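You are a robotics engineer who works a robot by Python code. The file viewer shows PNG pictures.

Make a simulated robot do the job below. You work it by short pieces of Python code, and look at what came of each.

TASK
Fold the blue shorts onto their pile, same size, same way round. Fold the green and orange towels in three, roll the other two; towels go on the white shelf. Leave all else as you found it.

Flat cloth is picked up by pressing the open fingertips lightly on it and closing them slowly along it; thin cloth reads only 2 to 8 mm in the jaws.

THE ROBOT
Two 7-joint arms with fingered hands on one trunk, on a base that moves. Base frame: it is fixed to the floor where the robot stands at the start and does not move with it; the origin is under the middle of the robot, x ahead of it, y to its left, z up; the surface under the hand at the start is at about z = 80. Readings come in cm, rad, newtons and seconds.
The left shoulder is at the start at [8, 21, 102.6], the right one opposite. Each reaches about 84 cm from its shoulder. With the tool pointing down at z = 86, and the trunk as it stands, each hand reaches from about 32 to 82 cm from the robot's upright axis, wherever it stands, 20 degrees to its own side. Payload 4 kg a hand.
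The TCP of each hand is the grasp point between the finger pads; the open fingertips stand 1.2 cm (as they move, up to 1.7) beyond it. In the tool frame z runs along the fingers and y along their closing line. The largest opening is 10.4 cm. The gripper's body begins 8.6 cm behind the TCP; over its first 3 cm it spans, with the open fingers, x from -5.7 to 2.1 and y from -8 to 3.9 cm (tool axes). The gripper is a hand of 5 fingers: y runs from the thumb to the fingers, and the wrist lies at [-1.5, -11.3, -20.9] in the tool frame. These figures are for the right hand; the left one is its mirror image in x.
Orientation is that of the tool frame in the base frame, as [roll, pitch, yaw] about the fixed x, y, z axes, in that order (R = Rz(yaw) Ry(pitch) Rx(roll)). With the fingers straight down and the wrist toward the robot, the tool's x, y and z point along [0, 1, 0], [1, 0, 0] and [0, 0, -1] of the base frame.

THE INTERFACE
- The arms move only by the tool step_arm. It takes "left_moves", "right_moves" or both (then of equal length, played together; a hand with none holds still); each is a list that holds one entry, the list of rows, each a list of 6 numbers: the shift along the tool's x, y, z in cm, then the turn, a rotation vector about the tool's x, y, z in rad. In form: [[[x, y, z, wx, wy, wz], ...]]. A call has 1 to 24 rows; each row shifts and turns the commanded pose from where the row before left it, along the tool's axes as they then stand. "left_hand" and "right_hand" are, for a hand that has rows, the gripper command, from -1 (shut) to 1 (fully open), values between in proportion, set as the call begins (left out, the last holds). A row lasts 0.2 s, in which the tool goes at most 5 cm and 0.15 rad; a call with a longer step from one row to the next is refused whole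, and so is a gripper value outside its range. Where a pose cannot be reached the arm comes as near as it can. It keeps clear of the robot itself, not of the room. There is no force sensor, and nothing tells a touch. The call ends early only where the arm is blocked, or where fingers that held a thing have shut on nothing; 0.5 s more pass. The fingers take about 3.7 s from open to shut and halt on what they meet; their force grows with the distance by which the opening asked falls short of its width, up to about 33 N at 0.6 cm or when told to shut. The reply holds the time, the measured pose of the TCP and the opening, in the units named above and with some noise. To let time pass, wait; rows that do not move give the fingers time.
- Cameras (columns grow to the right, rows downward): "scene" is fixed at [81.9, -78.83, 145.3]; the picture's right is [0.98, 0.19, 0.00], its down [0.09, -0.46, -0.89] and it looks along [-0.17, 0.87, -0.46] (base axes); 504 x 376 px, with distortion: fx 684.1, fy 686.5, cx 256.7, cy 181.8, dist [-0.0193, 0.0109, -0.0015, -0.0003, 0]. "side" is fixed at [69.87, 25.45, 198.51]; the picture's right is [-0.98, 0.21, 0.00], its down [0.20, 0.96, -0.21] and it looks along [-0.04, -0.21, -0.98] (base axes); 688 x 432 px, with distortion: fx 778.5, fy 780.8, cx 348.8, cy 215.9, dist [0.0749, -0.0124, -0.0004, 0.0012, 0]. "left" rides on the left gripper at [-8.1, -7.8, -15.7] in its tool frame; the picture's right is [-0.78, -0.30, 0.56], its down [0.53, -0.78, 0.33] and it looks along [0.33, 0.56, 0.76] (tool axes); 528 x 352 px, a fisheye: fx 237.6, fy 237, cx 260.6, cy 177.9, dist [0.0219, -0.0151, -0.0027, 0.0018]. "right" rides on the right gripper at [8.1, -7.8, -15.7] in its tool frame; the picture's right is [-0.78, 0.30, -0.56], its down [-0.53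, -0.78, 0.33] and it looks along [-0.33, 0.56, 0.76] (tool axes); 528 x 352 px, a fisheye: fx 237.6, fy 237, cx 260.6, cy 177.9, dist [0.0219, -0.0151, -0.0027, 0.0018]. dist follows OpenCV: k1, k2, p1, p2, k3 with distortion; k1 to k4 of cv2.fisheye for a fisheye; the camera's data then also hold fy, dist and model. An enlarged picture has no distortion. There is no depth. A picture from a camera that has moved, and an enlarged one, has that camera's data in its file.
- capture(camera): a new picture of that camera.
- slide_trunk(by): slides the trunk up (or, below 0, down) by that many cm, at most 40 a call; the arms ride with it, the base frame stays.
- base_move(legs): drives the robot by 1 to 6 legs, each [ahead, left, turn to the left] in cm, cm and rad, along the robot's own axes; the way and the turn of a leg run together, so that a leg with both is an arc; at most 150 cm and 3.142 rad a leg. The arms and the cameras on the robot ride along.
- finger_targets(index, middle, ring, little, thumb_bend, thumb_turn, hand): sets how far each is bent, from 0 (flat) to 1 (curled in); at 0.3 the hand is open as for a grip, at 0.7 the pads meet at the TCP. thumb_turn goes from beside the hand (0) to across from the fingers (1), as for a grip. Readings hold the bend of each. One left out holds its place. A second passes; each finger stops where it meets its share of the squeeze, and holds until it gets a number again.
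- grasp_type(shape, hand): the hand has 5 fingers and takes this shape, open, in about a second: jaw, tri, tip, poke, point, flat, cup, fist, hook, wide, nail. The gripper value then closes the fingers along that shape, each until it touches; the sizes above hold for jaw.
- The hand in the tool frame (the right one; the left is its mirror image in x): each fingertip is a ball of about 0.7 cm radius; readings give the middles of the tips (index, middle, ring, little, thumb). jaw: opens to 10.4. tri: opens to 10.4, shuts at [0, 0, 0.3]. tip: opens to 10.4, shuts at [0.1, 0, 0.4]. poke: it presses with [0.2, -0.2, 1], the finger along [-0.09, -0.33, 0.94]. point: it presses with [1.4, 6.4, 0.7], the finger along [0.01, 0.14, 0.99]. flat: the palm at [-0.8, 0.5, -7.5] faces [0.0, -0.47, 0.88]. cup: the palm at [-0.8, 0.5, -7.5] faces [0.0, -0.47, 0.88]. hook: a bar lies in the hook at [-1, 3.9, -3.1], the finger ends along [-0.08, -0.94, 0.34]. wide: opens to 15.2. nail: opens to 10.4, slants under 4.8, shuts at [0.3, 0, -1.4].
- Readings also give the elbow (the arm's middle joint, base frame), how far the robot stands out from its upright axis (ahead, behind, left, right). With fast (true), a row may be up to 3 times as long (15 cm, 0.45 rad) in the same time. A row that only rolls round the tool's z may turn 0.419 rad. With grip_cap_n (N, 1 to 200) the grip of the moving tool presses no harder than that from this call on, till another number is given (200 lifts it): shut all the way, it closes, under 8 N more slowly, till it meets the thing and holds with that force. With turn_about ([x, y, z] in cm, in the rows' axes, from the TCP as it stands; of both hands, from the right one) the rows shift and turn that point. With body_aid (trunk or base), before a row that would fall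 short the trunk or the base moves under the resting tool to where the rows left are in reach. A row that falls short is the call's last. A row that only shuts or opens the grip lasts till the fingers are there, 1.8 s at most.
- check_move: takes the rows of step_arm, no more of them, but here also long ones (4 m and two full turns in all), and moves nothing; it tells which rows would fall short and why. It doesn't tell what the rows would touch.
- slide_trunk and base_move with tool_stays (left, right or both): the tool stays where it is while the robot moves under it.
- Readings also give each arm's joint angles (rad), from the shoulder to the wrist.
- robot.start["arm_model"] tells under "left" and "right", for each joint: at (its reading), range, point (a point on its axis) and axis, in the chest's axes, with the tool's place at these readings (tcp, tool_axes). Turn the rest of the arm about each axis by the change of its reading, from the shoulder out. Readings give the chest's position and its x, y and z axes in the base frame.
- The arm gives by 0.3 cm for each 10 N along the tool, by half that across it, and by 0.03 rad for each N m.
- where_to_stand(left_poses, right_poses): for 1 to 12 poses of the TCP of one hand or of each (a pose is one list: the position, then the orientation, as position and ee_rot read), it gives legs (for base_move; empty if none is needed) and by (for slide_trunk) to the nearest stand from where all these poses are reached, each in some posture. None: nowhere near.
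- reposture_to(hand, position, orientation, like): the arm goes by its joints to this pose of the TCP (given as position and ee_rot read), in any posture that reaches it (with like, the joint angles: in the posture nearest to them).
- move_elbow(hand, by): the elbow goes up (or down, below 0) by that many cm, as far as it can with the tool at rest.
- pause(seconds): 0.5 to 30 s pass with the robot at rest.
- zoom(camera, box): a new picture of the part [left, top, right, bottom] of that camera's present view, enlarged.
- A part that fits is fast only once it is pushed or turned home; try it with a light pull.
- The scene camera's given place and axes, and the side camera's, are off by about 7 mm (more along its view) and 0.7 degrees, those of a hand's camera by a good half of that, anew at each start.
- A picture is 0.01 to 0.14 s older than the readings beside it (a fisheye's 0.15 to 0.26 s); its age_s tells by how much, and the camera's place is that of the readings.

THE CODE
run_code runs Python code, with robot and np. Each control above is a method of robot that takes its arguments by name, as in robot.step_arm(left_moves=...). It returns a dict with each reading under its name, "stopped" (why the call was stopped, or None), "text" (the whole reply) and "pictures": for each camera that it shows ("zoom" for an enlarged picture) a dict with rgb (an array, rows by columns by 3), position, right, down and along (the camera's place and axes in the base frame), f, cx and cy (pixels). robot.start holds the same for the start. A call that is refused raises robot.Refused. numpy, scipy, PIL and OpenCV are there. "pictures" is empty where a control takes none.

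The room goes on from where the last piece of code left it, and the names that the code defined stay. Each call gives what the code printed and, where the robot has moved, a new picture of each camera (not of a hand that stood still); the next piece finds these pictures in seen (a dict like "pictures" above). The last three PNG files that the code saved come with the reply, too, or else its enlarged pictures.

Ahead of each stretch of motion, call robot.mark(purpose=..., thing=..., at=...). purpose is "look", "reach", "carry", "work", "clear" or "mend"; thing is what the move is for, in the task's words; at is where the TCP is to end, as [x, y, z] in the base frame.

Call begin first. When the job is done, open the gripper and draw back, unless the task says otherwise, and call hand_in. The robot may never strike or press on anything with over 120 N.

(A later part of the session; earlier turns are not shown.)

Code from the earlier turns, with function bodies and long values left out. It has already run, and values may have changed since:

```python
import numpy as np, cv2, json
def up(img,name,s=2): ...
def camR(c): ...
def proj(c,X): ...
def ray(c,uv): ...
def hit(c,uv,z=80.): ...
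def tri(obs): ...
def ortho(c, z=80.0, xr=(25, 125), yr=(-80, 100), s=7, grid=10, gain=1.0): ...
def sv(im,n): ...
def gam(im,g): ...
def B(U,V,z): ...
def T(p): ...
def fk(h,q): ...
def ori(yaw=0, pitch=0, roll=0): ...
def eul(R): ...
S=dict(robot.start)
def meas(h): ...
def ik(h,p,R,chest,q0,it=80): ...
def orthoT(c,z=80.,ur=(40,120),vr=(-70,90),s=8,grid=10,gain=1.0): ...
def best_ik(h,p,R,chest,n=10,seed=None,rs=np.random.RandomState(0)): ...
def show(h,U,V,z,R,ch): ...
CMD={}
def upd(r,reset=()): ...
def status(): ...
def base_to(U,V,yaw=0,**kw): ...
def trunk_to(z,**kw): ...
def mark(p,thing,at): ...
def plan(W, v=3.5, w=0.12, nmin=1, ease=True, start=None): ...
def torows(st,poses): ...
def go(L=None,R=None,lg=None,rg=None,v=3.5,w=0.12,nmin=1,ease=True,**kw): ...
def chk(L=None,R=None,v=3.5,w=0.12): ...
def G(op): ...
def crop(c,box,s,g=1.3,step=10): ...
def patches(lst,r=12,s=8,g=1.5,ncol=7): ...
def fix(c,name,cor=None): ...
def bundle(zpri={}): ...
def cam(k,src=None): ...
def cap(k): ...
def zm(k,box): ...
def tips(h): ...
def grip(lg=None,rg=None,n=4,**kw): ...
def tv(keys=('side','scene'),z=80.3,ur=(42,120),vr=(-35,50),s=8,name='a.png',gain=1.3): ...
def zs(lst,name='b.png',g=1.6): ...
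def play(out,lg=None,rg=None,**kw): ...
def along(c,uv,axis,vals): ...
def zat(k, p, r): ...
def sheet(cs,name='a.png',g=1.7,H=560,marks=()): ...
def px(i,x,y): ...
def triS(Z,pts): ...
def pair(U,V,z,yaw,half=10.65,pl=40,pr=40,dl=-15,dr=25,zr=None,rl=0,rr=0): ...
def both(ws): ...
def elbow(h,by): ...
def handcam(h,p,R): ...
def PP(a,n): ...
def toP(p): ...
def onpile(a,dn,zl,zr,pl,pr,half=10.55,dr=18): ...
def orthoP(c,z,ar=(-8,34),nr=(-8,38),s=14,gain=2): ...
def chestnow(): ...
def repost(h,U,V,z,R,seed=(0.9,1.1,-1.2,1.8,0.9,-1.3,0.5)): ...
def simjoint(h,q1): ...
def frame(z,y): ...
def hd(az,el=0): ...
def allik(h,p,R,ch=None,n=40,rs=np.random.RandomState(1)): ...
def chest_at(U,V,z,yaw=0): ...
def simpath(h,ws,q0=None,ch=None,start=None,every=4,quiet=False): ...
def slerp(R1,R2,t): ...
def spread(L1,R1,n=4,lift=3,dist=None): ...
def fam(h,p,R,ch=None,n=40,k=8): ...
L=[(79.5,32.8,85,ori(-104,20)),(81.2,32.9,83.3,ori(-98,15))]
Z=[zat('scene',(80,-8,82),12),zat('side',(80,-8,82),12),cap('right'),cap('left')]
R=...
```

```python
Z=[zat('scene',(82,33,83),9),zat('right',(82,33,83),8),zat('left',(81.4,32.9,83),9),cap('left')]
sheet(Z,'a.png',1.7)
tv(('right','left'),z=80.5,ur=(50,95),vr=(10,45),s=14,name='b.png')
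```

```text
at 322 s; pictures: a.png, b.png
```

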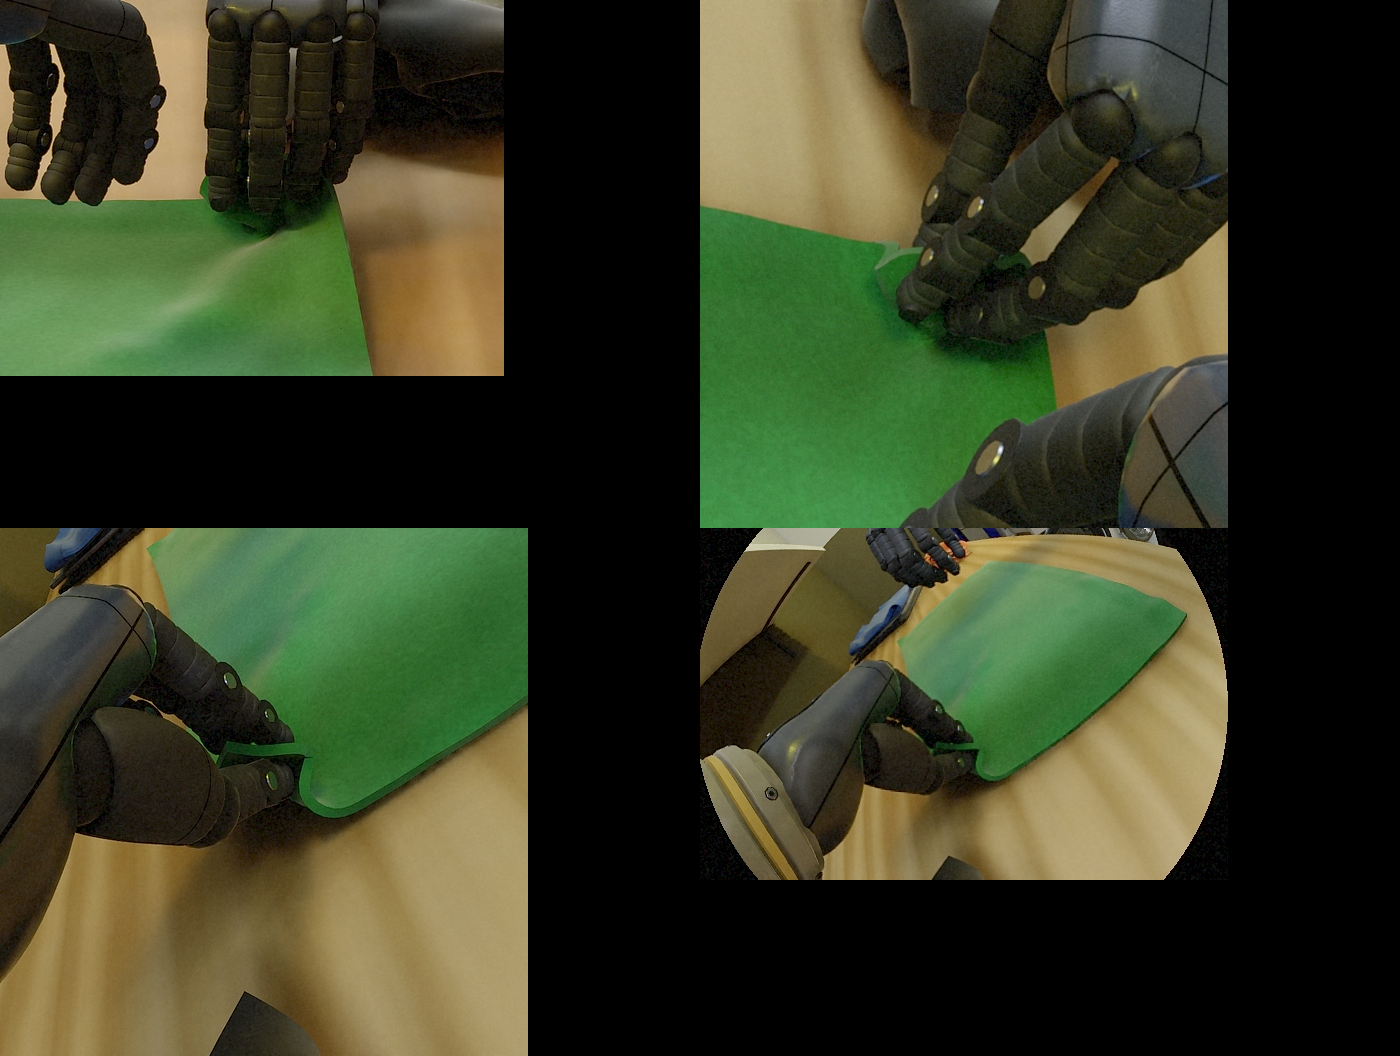

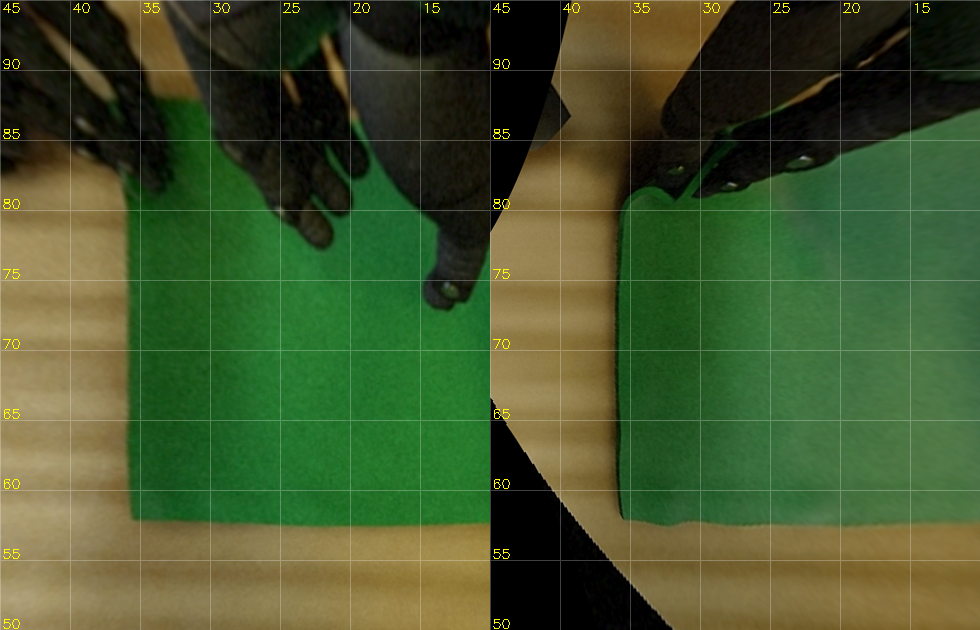

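```python
R=[(63,29,87,ori(78,-3)),(60.3,33.6,83.2,ori(86,-5)),(60.2,33.7,81.2,ori(86,-5))]
simpath('right',R,every=3); chk(R=R)
q=simpath('left',[(82.5,30,89,ori(-92,5)),(83.5,22,92.5,ori(-88,-5)),(84,14,88,ori(-86,-15)),(84.3,11,83.5,ori(-86,-20))],every=3)
mark('reach','green towel',(60.2,33.7,81.2))
go(R=R,rg=G(4.3),v=2.6); status(); print(tips('right'))
Z=[zat('scene',(61,33,82),9),zat('right',(60.2,33.7,81),8),zat('left',(60.2,33.7,81),9)]
sheet(Z,'a.png',1.7)
```

```text
[69. 17. 91.] [-0.43  0.32  0.05  1.91  0.36 -1.69 -0.52] e0.0 elbow [44. -1. 92.]
  [65. 25. 89.] [-0.58  0.35 -0.06  1.8   0.35 -1.62 -0.49] e0.0 elbow [44. -0. 92.]
  [61. 33. 85.] [-0.73  0.4  -0.16  1.58  0.36 -1.48 -0.5 ] e0.0 elbow [45.  2. 93.]
  [60. 34. 81.] [-0.74  0.38 -0.18  1.49  0.36 -1.39 -0.55] e0.0 elbow [44.  1. 92.]
9 rows; every row is in reach
  [82. 32. 85.] [ 0.65  0.98 -1.15  0.9   1.74 -1.5  -1.61] e0.0 elbow [ 55.  54. 104.]
  [83. 27. 91.] [ 0.56  1.12 -1.2   1.13  1.6  -1.39 -1.14] e0.0 elbow [ 59.  53. 107.]
  [84. 18. 91.] [ 0.27  1.23 -1.27  1.06  1.48 -1.32 -0.83] e0.0 elbow [ 64.  47. 111.]
  [84. 12. 85.] [-0.05  1.23 -1.34  0.74  1.4  -1.23 -0.78] e0.0 elbow [ 65.  38. 111.]
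  [84. 11. 84.] [-0.1   1.22 -1.35  0.67  1.4  -1.22 -0.79] e0.0 elbow [ 65.  36. 110.]
t=324.6 base U,V=29.6,16.6 yaw 0.1 chest z 121.0
left T [81.37 32.91 83.22] cmd-err [ 0.17  0.01 -0.08] rot err 0.004 open 0.0 q [ 0.63  0.97 -1.14  0.82  1.76 -1.52 -1.7 ] elbow [ 55.  53. 103.]
right T [60.4  33.92 81.39] cmd-err [0.2  0.22 0.19] rot err 0.008 open 4.14 q [-0.77  0.38 -0.14  1.49  0.36 -1.39 -0.56] elbow [44.  2. 92.]
[[60.01 36.61 80.71]
 [61.65 36.67 80.72]
 [63.3  36.59 81.15]
 [64.76 36.74 82.34]
 [60.26 31.04 81.4 ]]
at 325 s; pictures: scene, right, side, a.png
```

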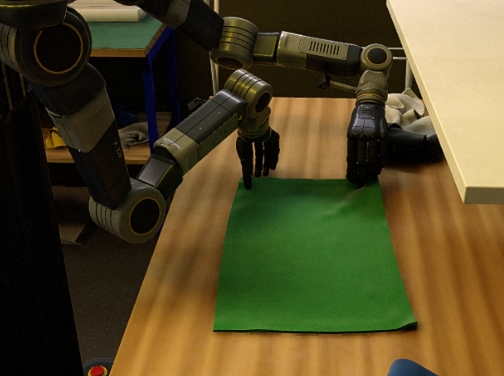

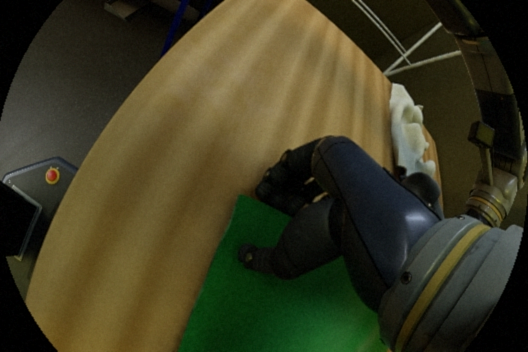

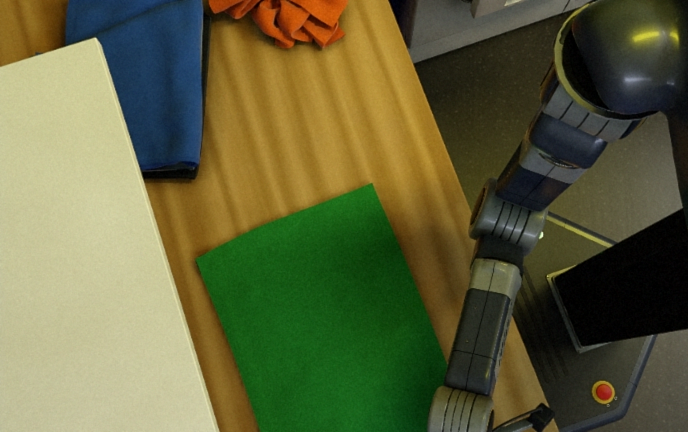

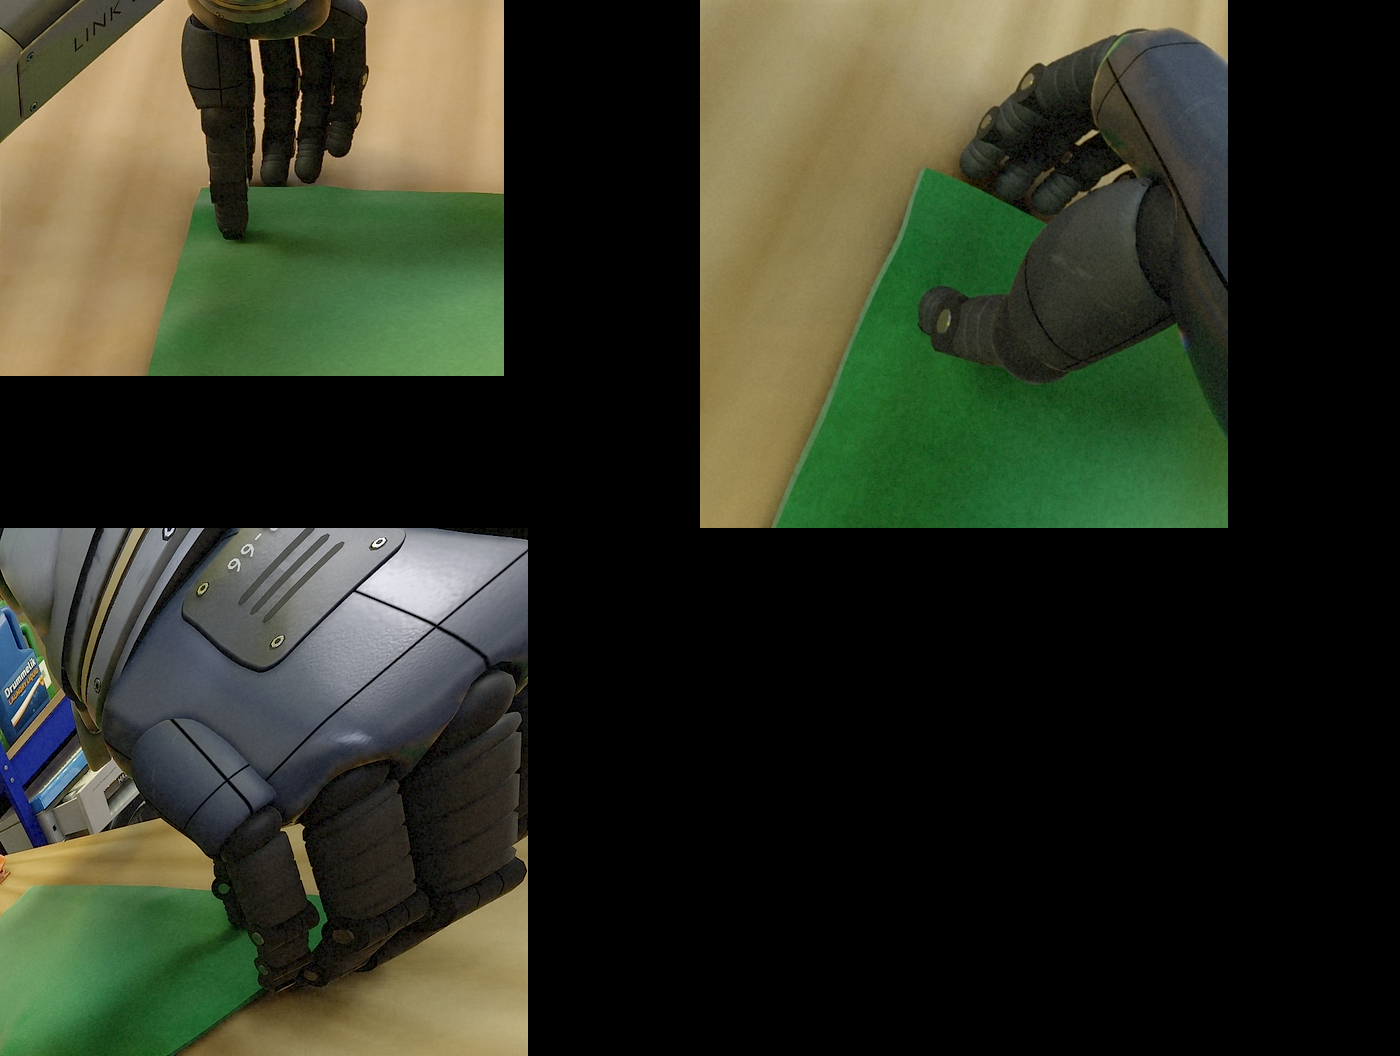

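```python
go(R=[(60.2,33.7,81.05,ori(86,-2.5))],v=1.0)
grip(rg=-1,n=3,grip_cap_n=20); status(); print(tips('right'))
Z=[zat('scene',(61,33,82),9),zat('right',(60.2,33.7,81),8),cap('left')]
sheet(Z,'a.png',1.7)
```

```text
t=328.1 base U,V=29.6,16.6 yaw 0.1 chest z 121.0
left T [81.38 32.91 83.22] cmd-err [ 0.18  0.01 -0.08] rot err 0.004 open 0.0 q [ 0.63  0.97 -1.14  0.82  1.76 -1.52 -1.7 ] elbow [ 55.  53. 103.]
right T [60.44 33.78 81.26] cmd-err [0.24 0.08 0.21] rot err 0.003 open 0.0 q [-0.75  0.36 -0.13  1.51  0.39 -1.36 -0.59] elbow [44.  1. 92.]
[[59.92 33.71 80.99]
 [61.42 33.81 80.86]
 [63.19 33.58 81.29]
 [64.78 33.7  82.43]
 [60.33 32.1  81.04]]
at 328 s; pictures: scene, right, side, a.png
```

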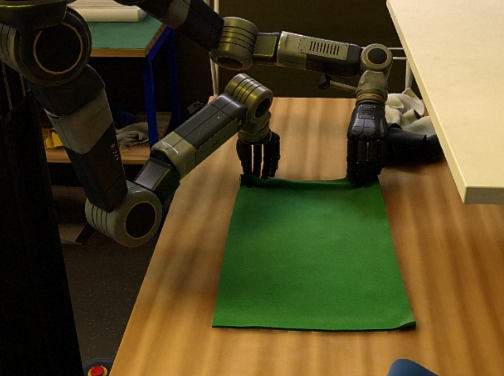

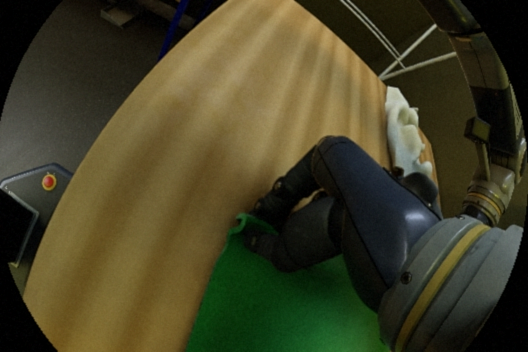

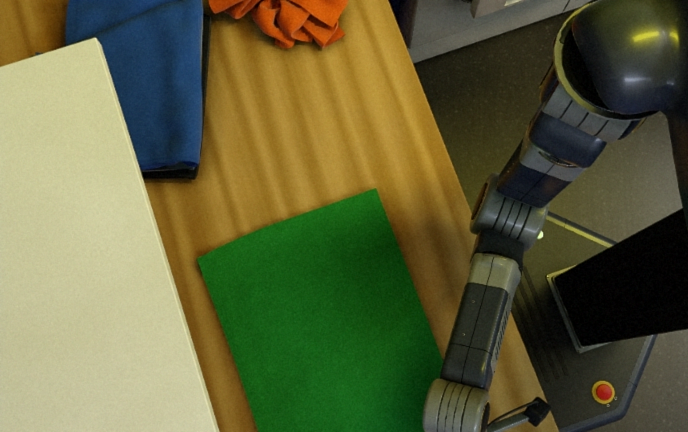

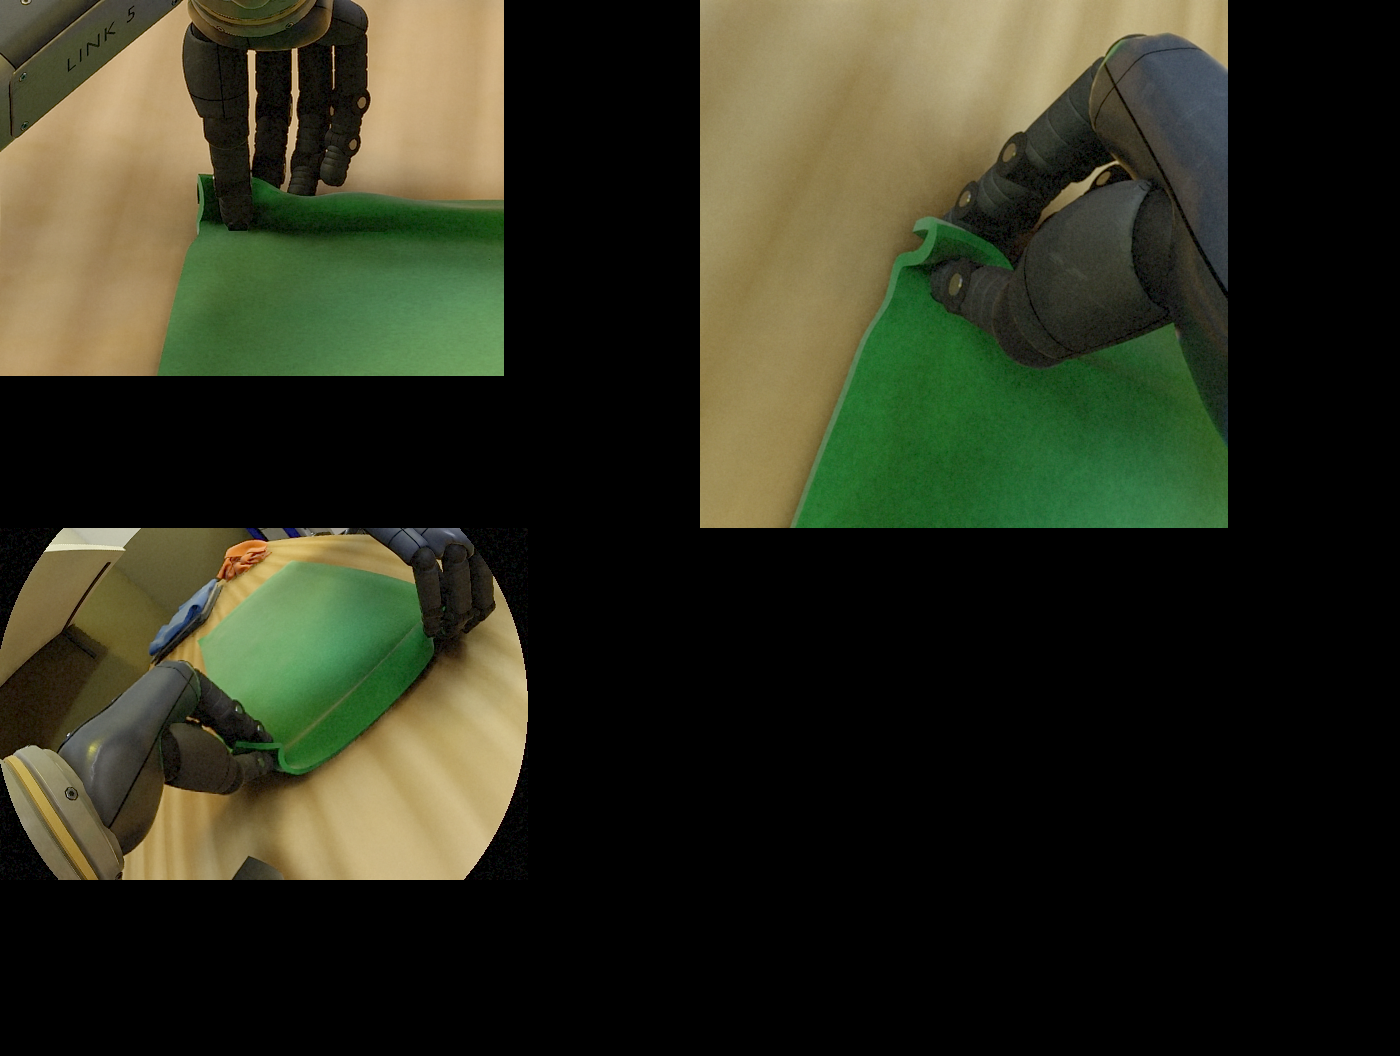

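```python
L=[(82.5,31.5,87,ori(-94,8)),(83.4,27,90,ori(-91,0)),(83.8,21.5,90.5,ori(-89,-8)),(84,15.5,88,ori(-88,-16)),(84,12,84.8,ori(-88,-20))]
R=[(60.3,31,85,ori(86,2)),(60.3,27,88.2,ori(86,8)),(60.3,21.5,89,ori(86,15)),(60.4,15.8,87,ori(86,22)),(60.5,12.5,84.2,ori(86,27))]
chk(L=L,R=R); simpath('right',R,every=4)
mark('work','green towel',(72,12,84))
go(L=L,R=R,v=2.0); status()
Z=[zat('scene',(72,12,82),20),cap('side'),cap('left'),cap('right')]
sheet(Z,'a.png',1.5)
tv(('side','scene'),z=80.5,ur=(45,95),vr=(-20,45),s=10,name='b.png')
```

```text
10 rows; every row is in reach
  [60. 33. 82.] [-0.74  0.34 -0.13  1.56  0.4  -1.38 -0.6 ] e0.0 elbow [43.  1. 92.]
  [60. 22. 89.] [-0.49  0.07  0.07  1.97  0.75 -1.53 -0.9 ] e0.0 elbow [37. -4. 91.]
  [60. 13. 84.] [-0.25 -0.13  0.32  1.84  1.16 -1.62 -1.44] e0.0 elbow [31. -5. 92.]
STOPPED: stopped in row 8 (left hand): the arm was blocked; the commanded pose is now the measured one
SHORT/STOP clock: 330.9
left_position: [78.94, 36.97, 87.77]
left_ee_rot: [3.141, 0.033, 0.126]
left_opening: 0.0
left_shape: jaw
left_bend: [0.67, 0.7, 0.73, 0.72, 0.7, 1.0]
left_fingertips: [[-0.79, 0.54, 0.56], [1.13, 0.43, 0.54], [2.72, -0.3, -0.08], [4.24, 0.13, -1.17], [-0.04, -1.05, 0.43]]
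left_joint angles: [0.552, 1.087, -1.241, 1.087, 1.593, -1.365, -1.168]
left_elbow: [51.6, 59.3, 106.5]
right_position: [56.9, 33.67, 88.22]
right_ee_rot: [2.988, 0.002, -3.093]
right_opening: 0.0
right_shape: jaw
right_bend: [0.71, 0.71, 0.72, 0.72, 0.64, 1.0]
right_fingertips: [[0.46, 0.05, 0.33], [-0.97, 0.09
extra: {'stopped in row 8 (left hand)': 'the arm was blocked; the commanded pose is now the measured one'}
t=330.9 base U,V=29.0,16.2 yaw 0.6 chest z 121.1
left T [82.72 27.48 87.77] cmd-err [0. 0. 0.] rot err 0.000 open 0.0 q [ 0.55  1.09 -1.24  1.09  1.59 -1.36 -1.17] elbow [ 58.  53. 106.]
right T [60.45 26.78 88.22] cmd-err [0. 0. 0.] rot err 0.000 open 0.0 q [-0.58  0.18 -0.03  1.88  0.59 -1.5  -0.75] elbow [40. -3. 91.]
at 331 s; pictures: scene, right, left, side, a.png, b.png
```

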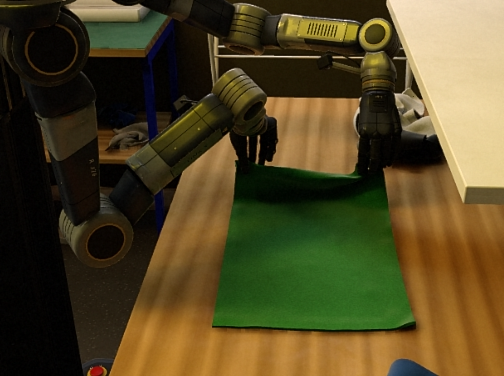

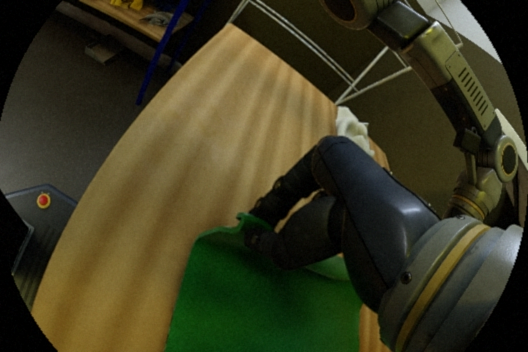

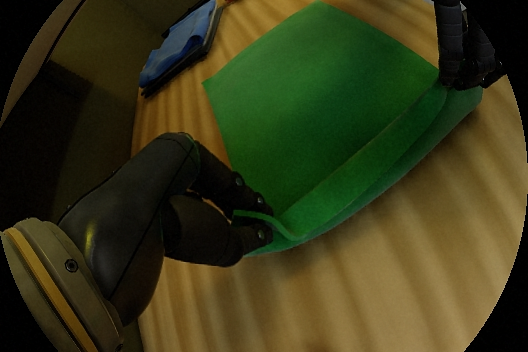

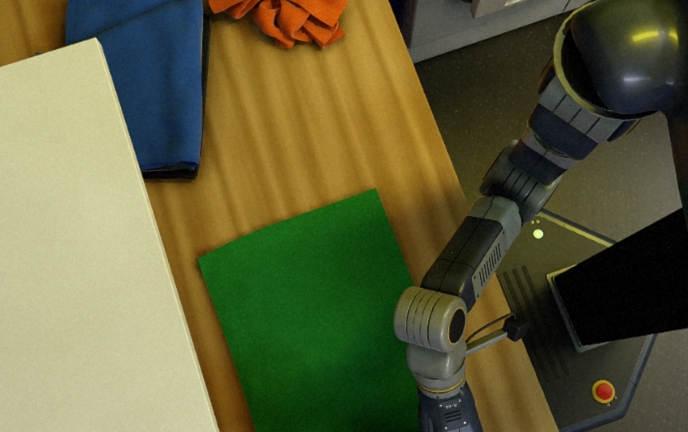

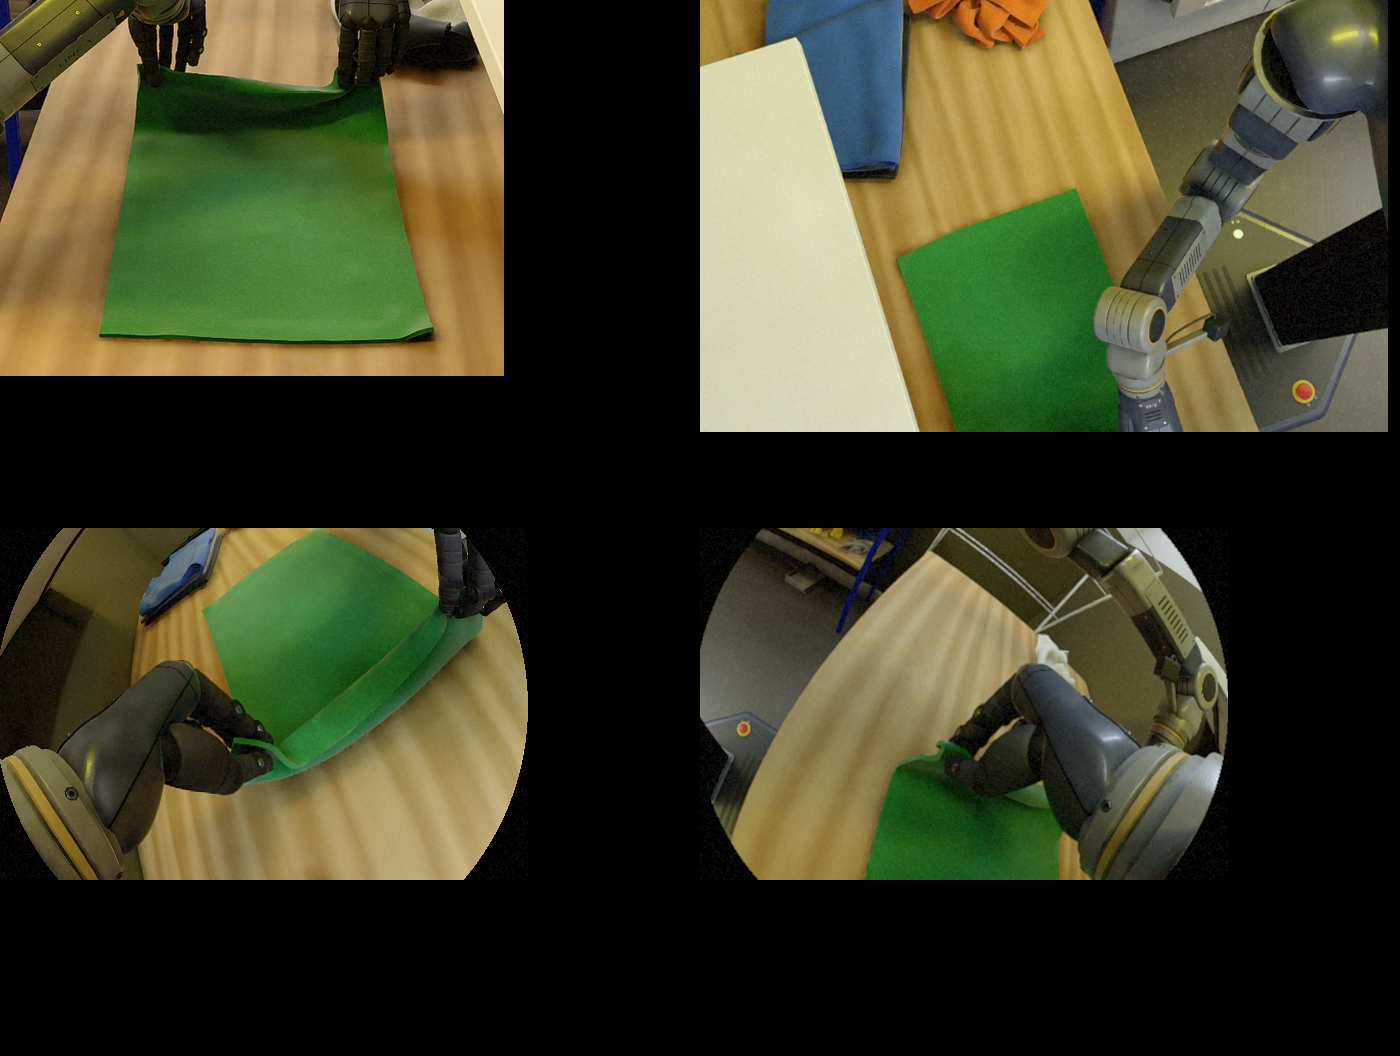

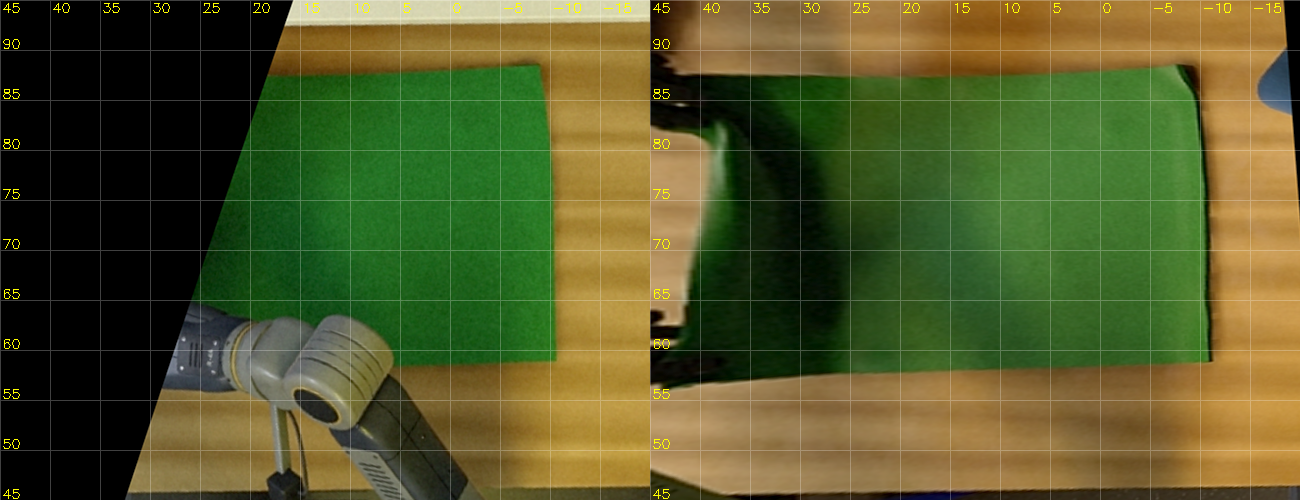

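```python
SH=(np.array([87.3,-29.7,113.0]),np.array([117.3,49.2,114.8]))
def dbox(p,b=SH): return np.linalg.norm(np.maximum(0,np.maximum(b[0]-p,p-b[1])))
def bodypts(h,p,R,el=None):
    sx=1 if h=='right' else -1
    loc=[((-1.5,-11.3,-20.9),5.5),((-1.5,-7.5,-15),4.5),((-1.7,-3,-10),4.5),((0.5,2,-7),2.2),((-4,2,-7),2.2),((0.5,3.5,-4),1.5),((-4,3.5,-4),1.5),((8.1,-7.8,-15.7),3.0),((0,-4,-5),1.5)]
    out=[(T(p+R@(np.array(a)*[sx,1,1])),r) for a,r in loc]
    if el is not None:
        w=out[0][0]
        out+=[(w+(el-w)*t,5.5) for t in (.25,.5,.75,1)]
    return out
def clr(L=None,R=None,ch=None,start=None):
    W={}
    if L: W['left']=L
    if R: W['right']=R
    out=plan(W,start=start); ch=ch or chestnow(); res=99
    for h in out:
        q=np.array(S[h+'_joint angles']); ds=[];dt=[]
        for p,Rm in out[h]:
            q,e,pts=ik(h,p,Rm,ch,q,30); bp=bodypts(h,p,Rm,T(pts[3]))
            ds.append(min(dbox(a)-r for a,r in bp)); dt.append(min([a[2]-r-80 for a,r in bp if a[0]+r>46.3]+[99]))
        print(h,'shelf clr',np.round(ds[::max(1,len(ds)//8)],1),'min %.1f'%min(ds),'| table clr min %.1f'%min(dt)); res=min(res,min(ds))
    return res
print([round(dbox(a)-r,1) for a,r in bodypts('left',*CMD['left'])])
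L=[(82.5,26.5,87.3,ori(-90,-2,7)),(82.7,21.5,87.4,ori(-89,-8,11)),(83.2,16,86.5,ori(-88,-16,11)),(83.6,12,84.6,ori(-88,-20,9))]
R=[(60.3,25.5,88,ori(86,10)),(60.3,21,88,ori(86,15)),(60.4,16,86.5,ori(86,22)),(60.5,12.5,84.2,ori(86,27))]
clr(L,R); chk(L=L,R=R)
```

```text
[np.float64(-0.4), np.float64(6.1), np.float64(11.0), np.float64(16.6), np.float64(16.2), np.float64(20.3), np.float64(19.9), np.float64(12.3), np.float64(19.2)]
left shelf clr [0.1 1.4 2.3 2.8 2.6 2.4 2.2 2.3] min 0.1 | table clr min 5.6
right shelf clr [21.6 21.7 22.  22.3 22.8 23.7 24.6 25.2] min 21.6 | table clr min 5.3
8 rows; every row is in reach
at 331 s; pictures: scene, side
```

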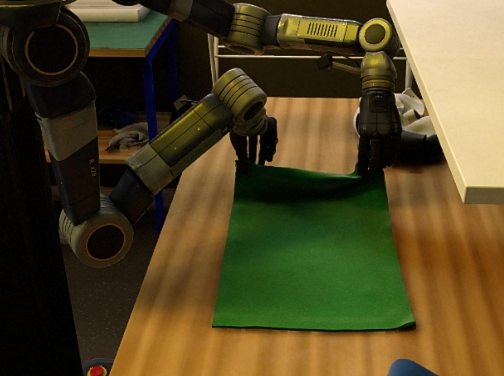

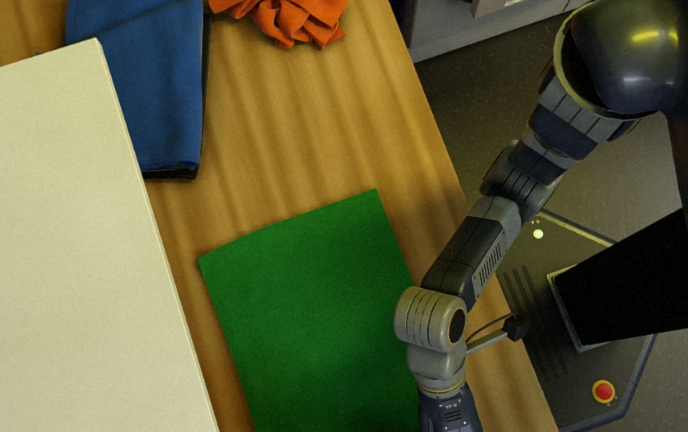

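```python
L=[(82.3,26.8,86.8,ori(-90,-2,11)),(82.6,21.5,86.8,ori(-89,-8,17)),(83.1,16,86.2,ori(-88,-16,17)),(83.5,12,84.5,ori(-88,-20,15))]
clr(L,R); chk(L=L,R=R)
mark('work','green towel',(72,12,84))
go(L=L,R=R,v=2.0); status()
Z=[zat('scene',(72,12,82),20),cap('side'),cap('left'),cap('right')]
sheet(Z,'a.png',1.5)
tv(('side','scene'),z=81,ur=(45,95),vr=(-20,45),s=10,name='b.png')
```

```text
left shelf clr [0.4 2.1 3.9 5.  5.2 5.1 4.7 4.6] min 0.4 | table clr min 5.3
right shelf clr [21.6 21.7 21.9 22.2 22.6 23.5 24.5 25.2] min 21.6 | table clr min 5.3
8 rows; every row is in reach
t=334.0 base U,V=29.0,16.2 yaw 0.6 chest z 121.1
left T [83.48 11.89 84.49] cmd-err [-0.02 -0.11 -0.01] rot err 0.005 open 0.0 q [ 0.07  1.14 -1.39  1.11  1.03 -1.14 -0.56] elbow [ 64.  41. 108.]
right T [60.51 12.28 84.26] cmd-err [ 0.01 -0.22  0.06] rot err 0.005 open 0.0 q [-0.23 -0.14  0.31  1.84  1.16 -1.63 -1.44] elbow [31. -5. 92.]
at 334 s; pictures: scene, right, left, side, a.png, b.png
```

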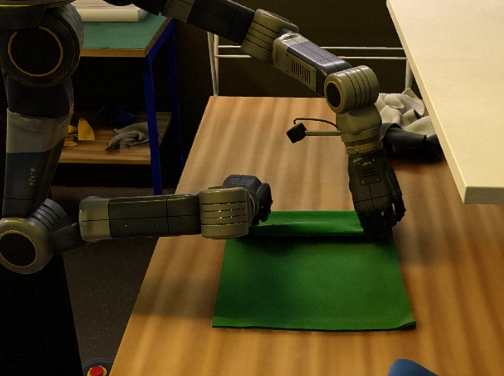

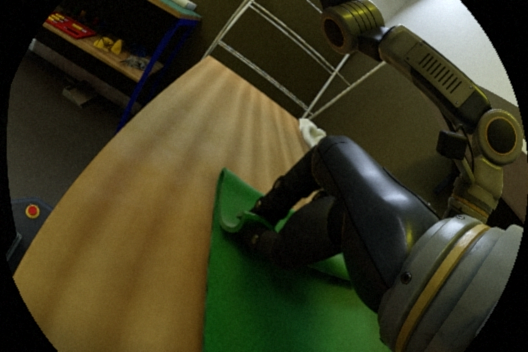

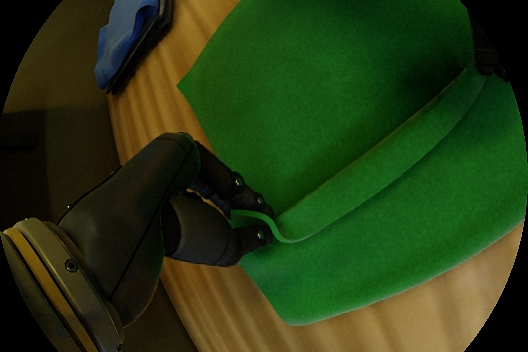

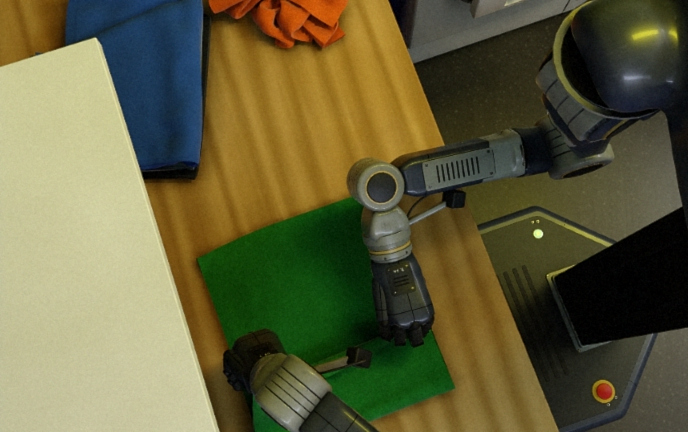

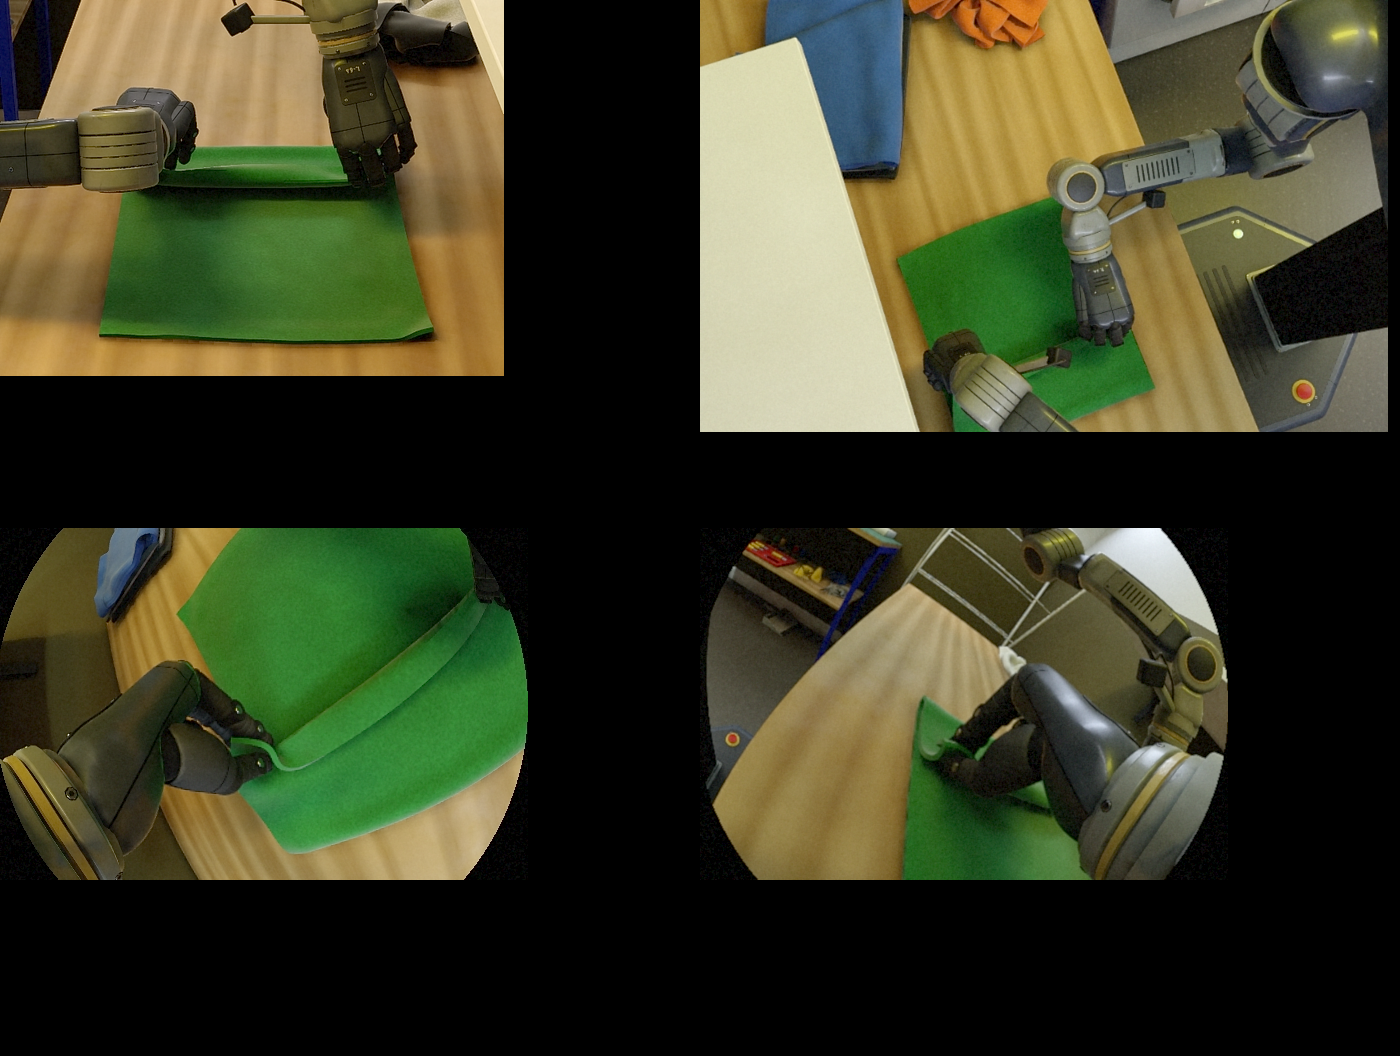

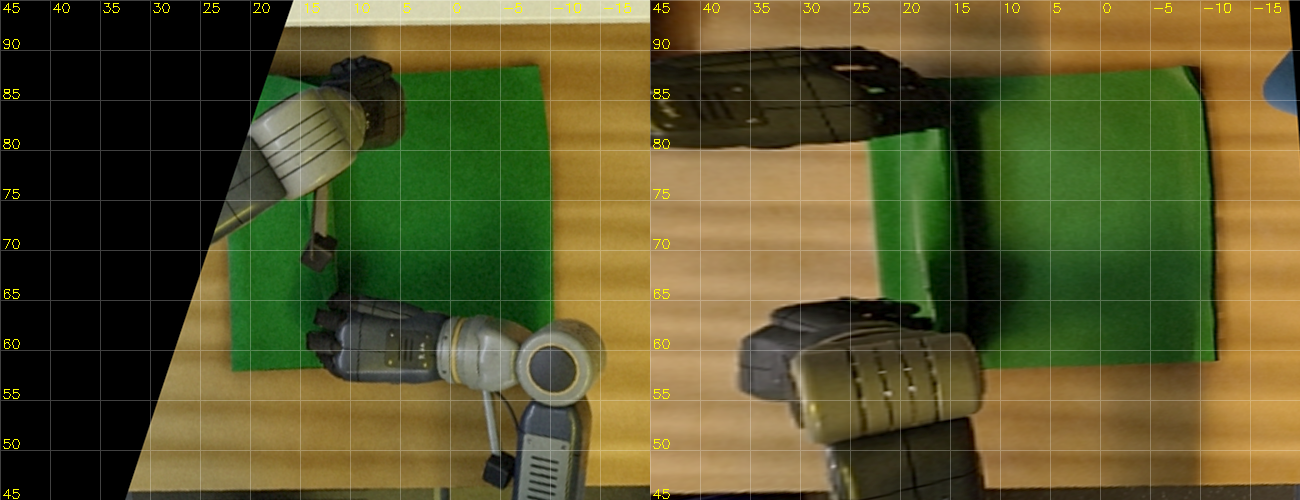

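```python
L=[(83.9,11,83.0,ori(-88,-12,13))]
R=[(60.5,11.4,82.7,ori(86,12))]
clr(L,R)
go(L=L,R=R,v=1.5)
mark('clear','green towel',(72,7,84))
grip(lg=G(3.6),rg=G(3.6),n=4); status(); print(tips('left'),tips('right'))
Z=[zat('scene',(72,12,82),18),zat('side',(72,12,82),18),cap('left'),cap('right')]
sheet(Z,'a.png',1.6)
```

```text
left shelf clr [4.6 4.7 4.8 4.9] min 4.6 | table clr min 4.5
right shelf clr [24.9 24.3 23.8 23.6] min 23.6 | table clr min 5.3
t=336.7 base U,V=29.0,16.2 yaw 0.6 chest z 121.1
left T [83.9  10.93 82.96] cmd-err [-0.   -0.07 -0.04] rot err 0.001 open 3.61 q [ 0.11  1.07 -1.33  1.06  1.12 -1.03 -0.71] elbow [ 63.  42. 106.]
right T [60.55 11.2  82.78] cmd-err [ 0.05 -0.2   0.08] rot err 0.004 open 3.67 q [-0.29 -0.1   0.26  1.92  0.88 -1.65 -1.31] elbow [32. -6. 92.]
[[83.6   8.56 81.95]
 [85.33  8.66 82.29]
 [86.8   8.58 83.09]
 [88.11  8.07 84.45]
 [83.75 13.53 83.2 ]] [[60.14 13.78 82.93]
 [61.78 13.67 82.86]
 [63.5  13.44 83.38]
 [65.03 13.37 84.56]
 [60.34  8.73 81.91]]
at 337 s; pictures: scene, right, left, side, a.png
```

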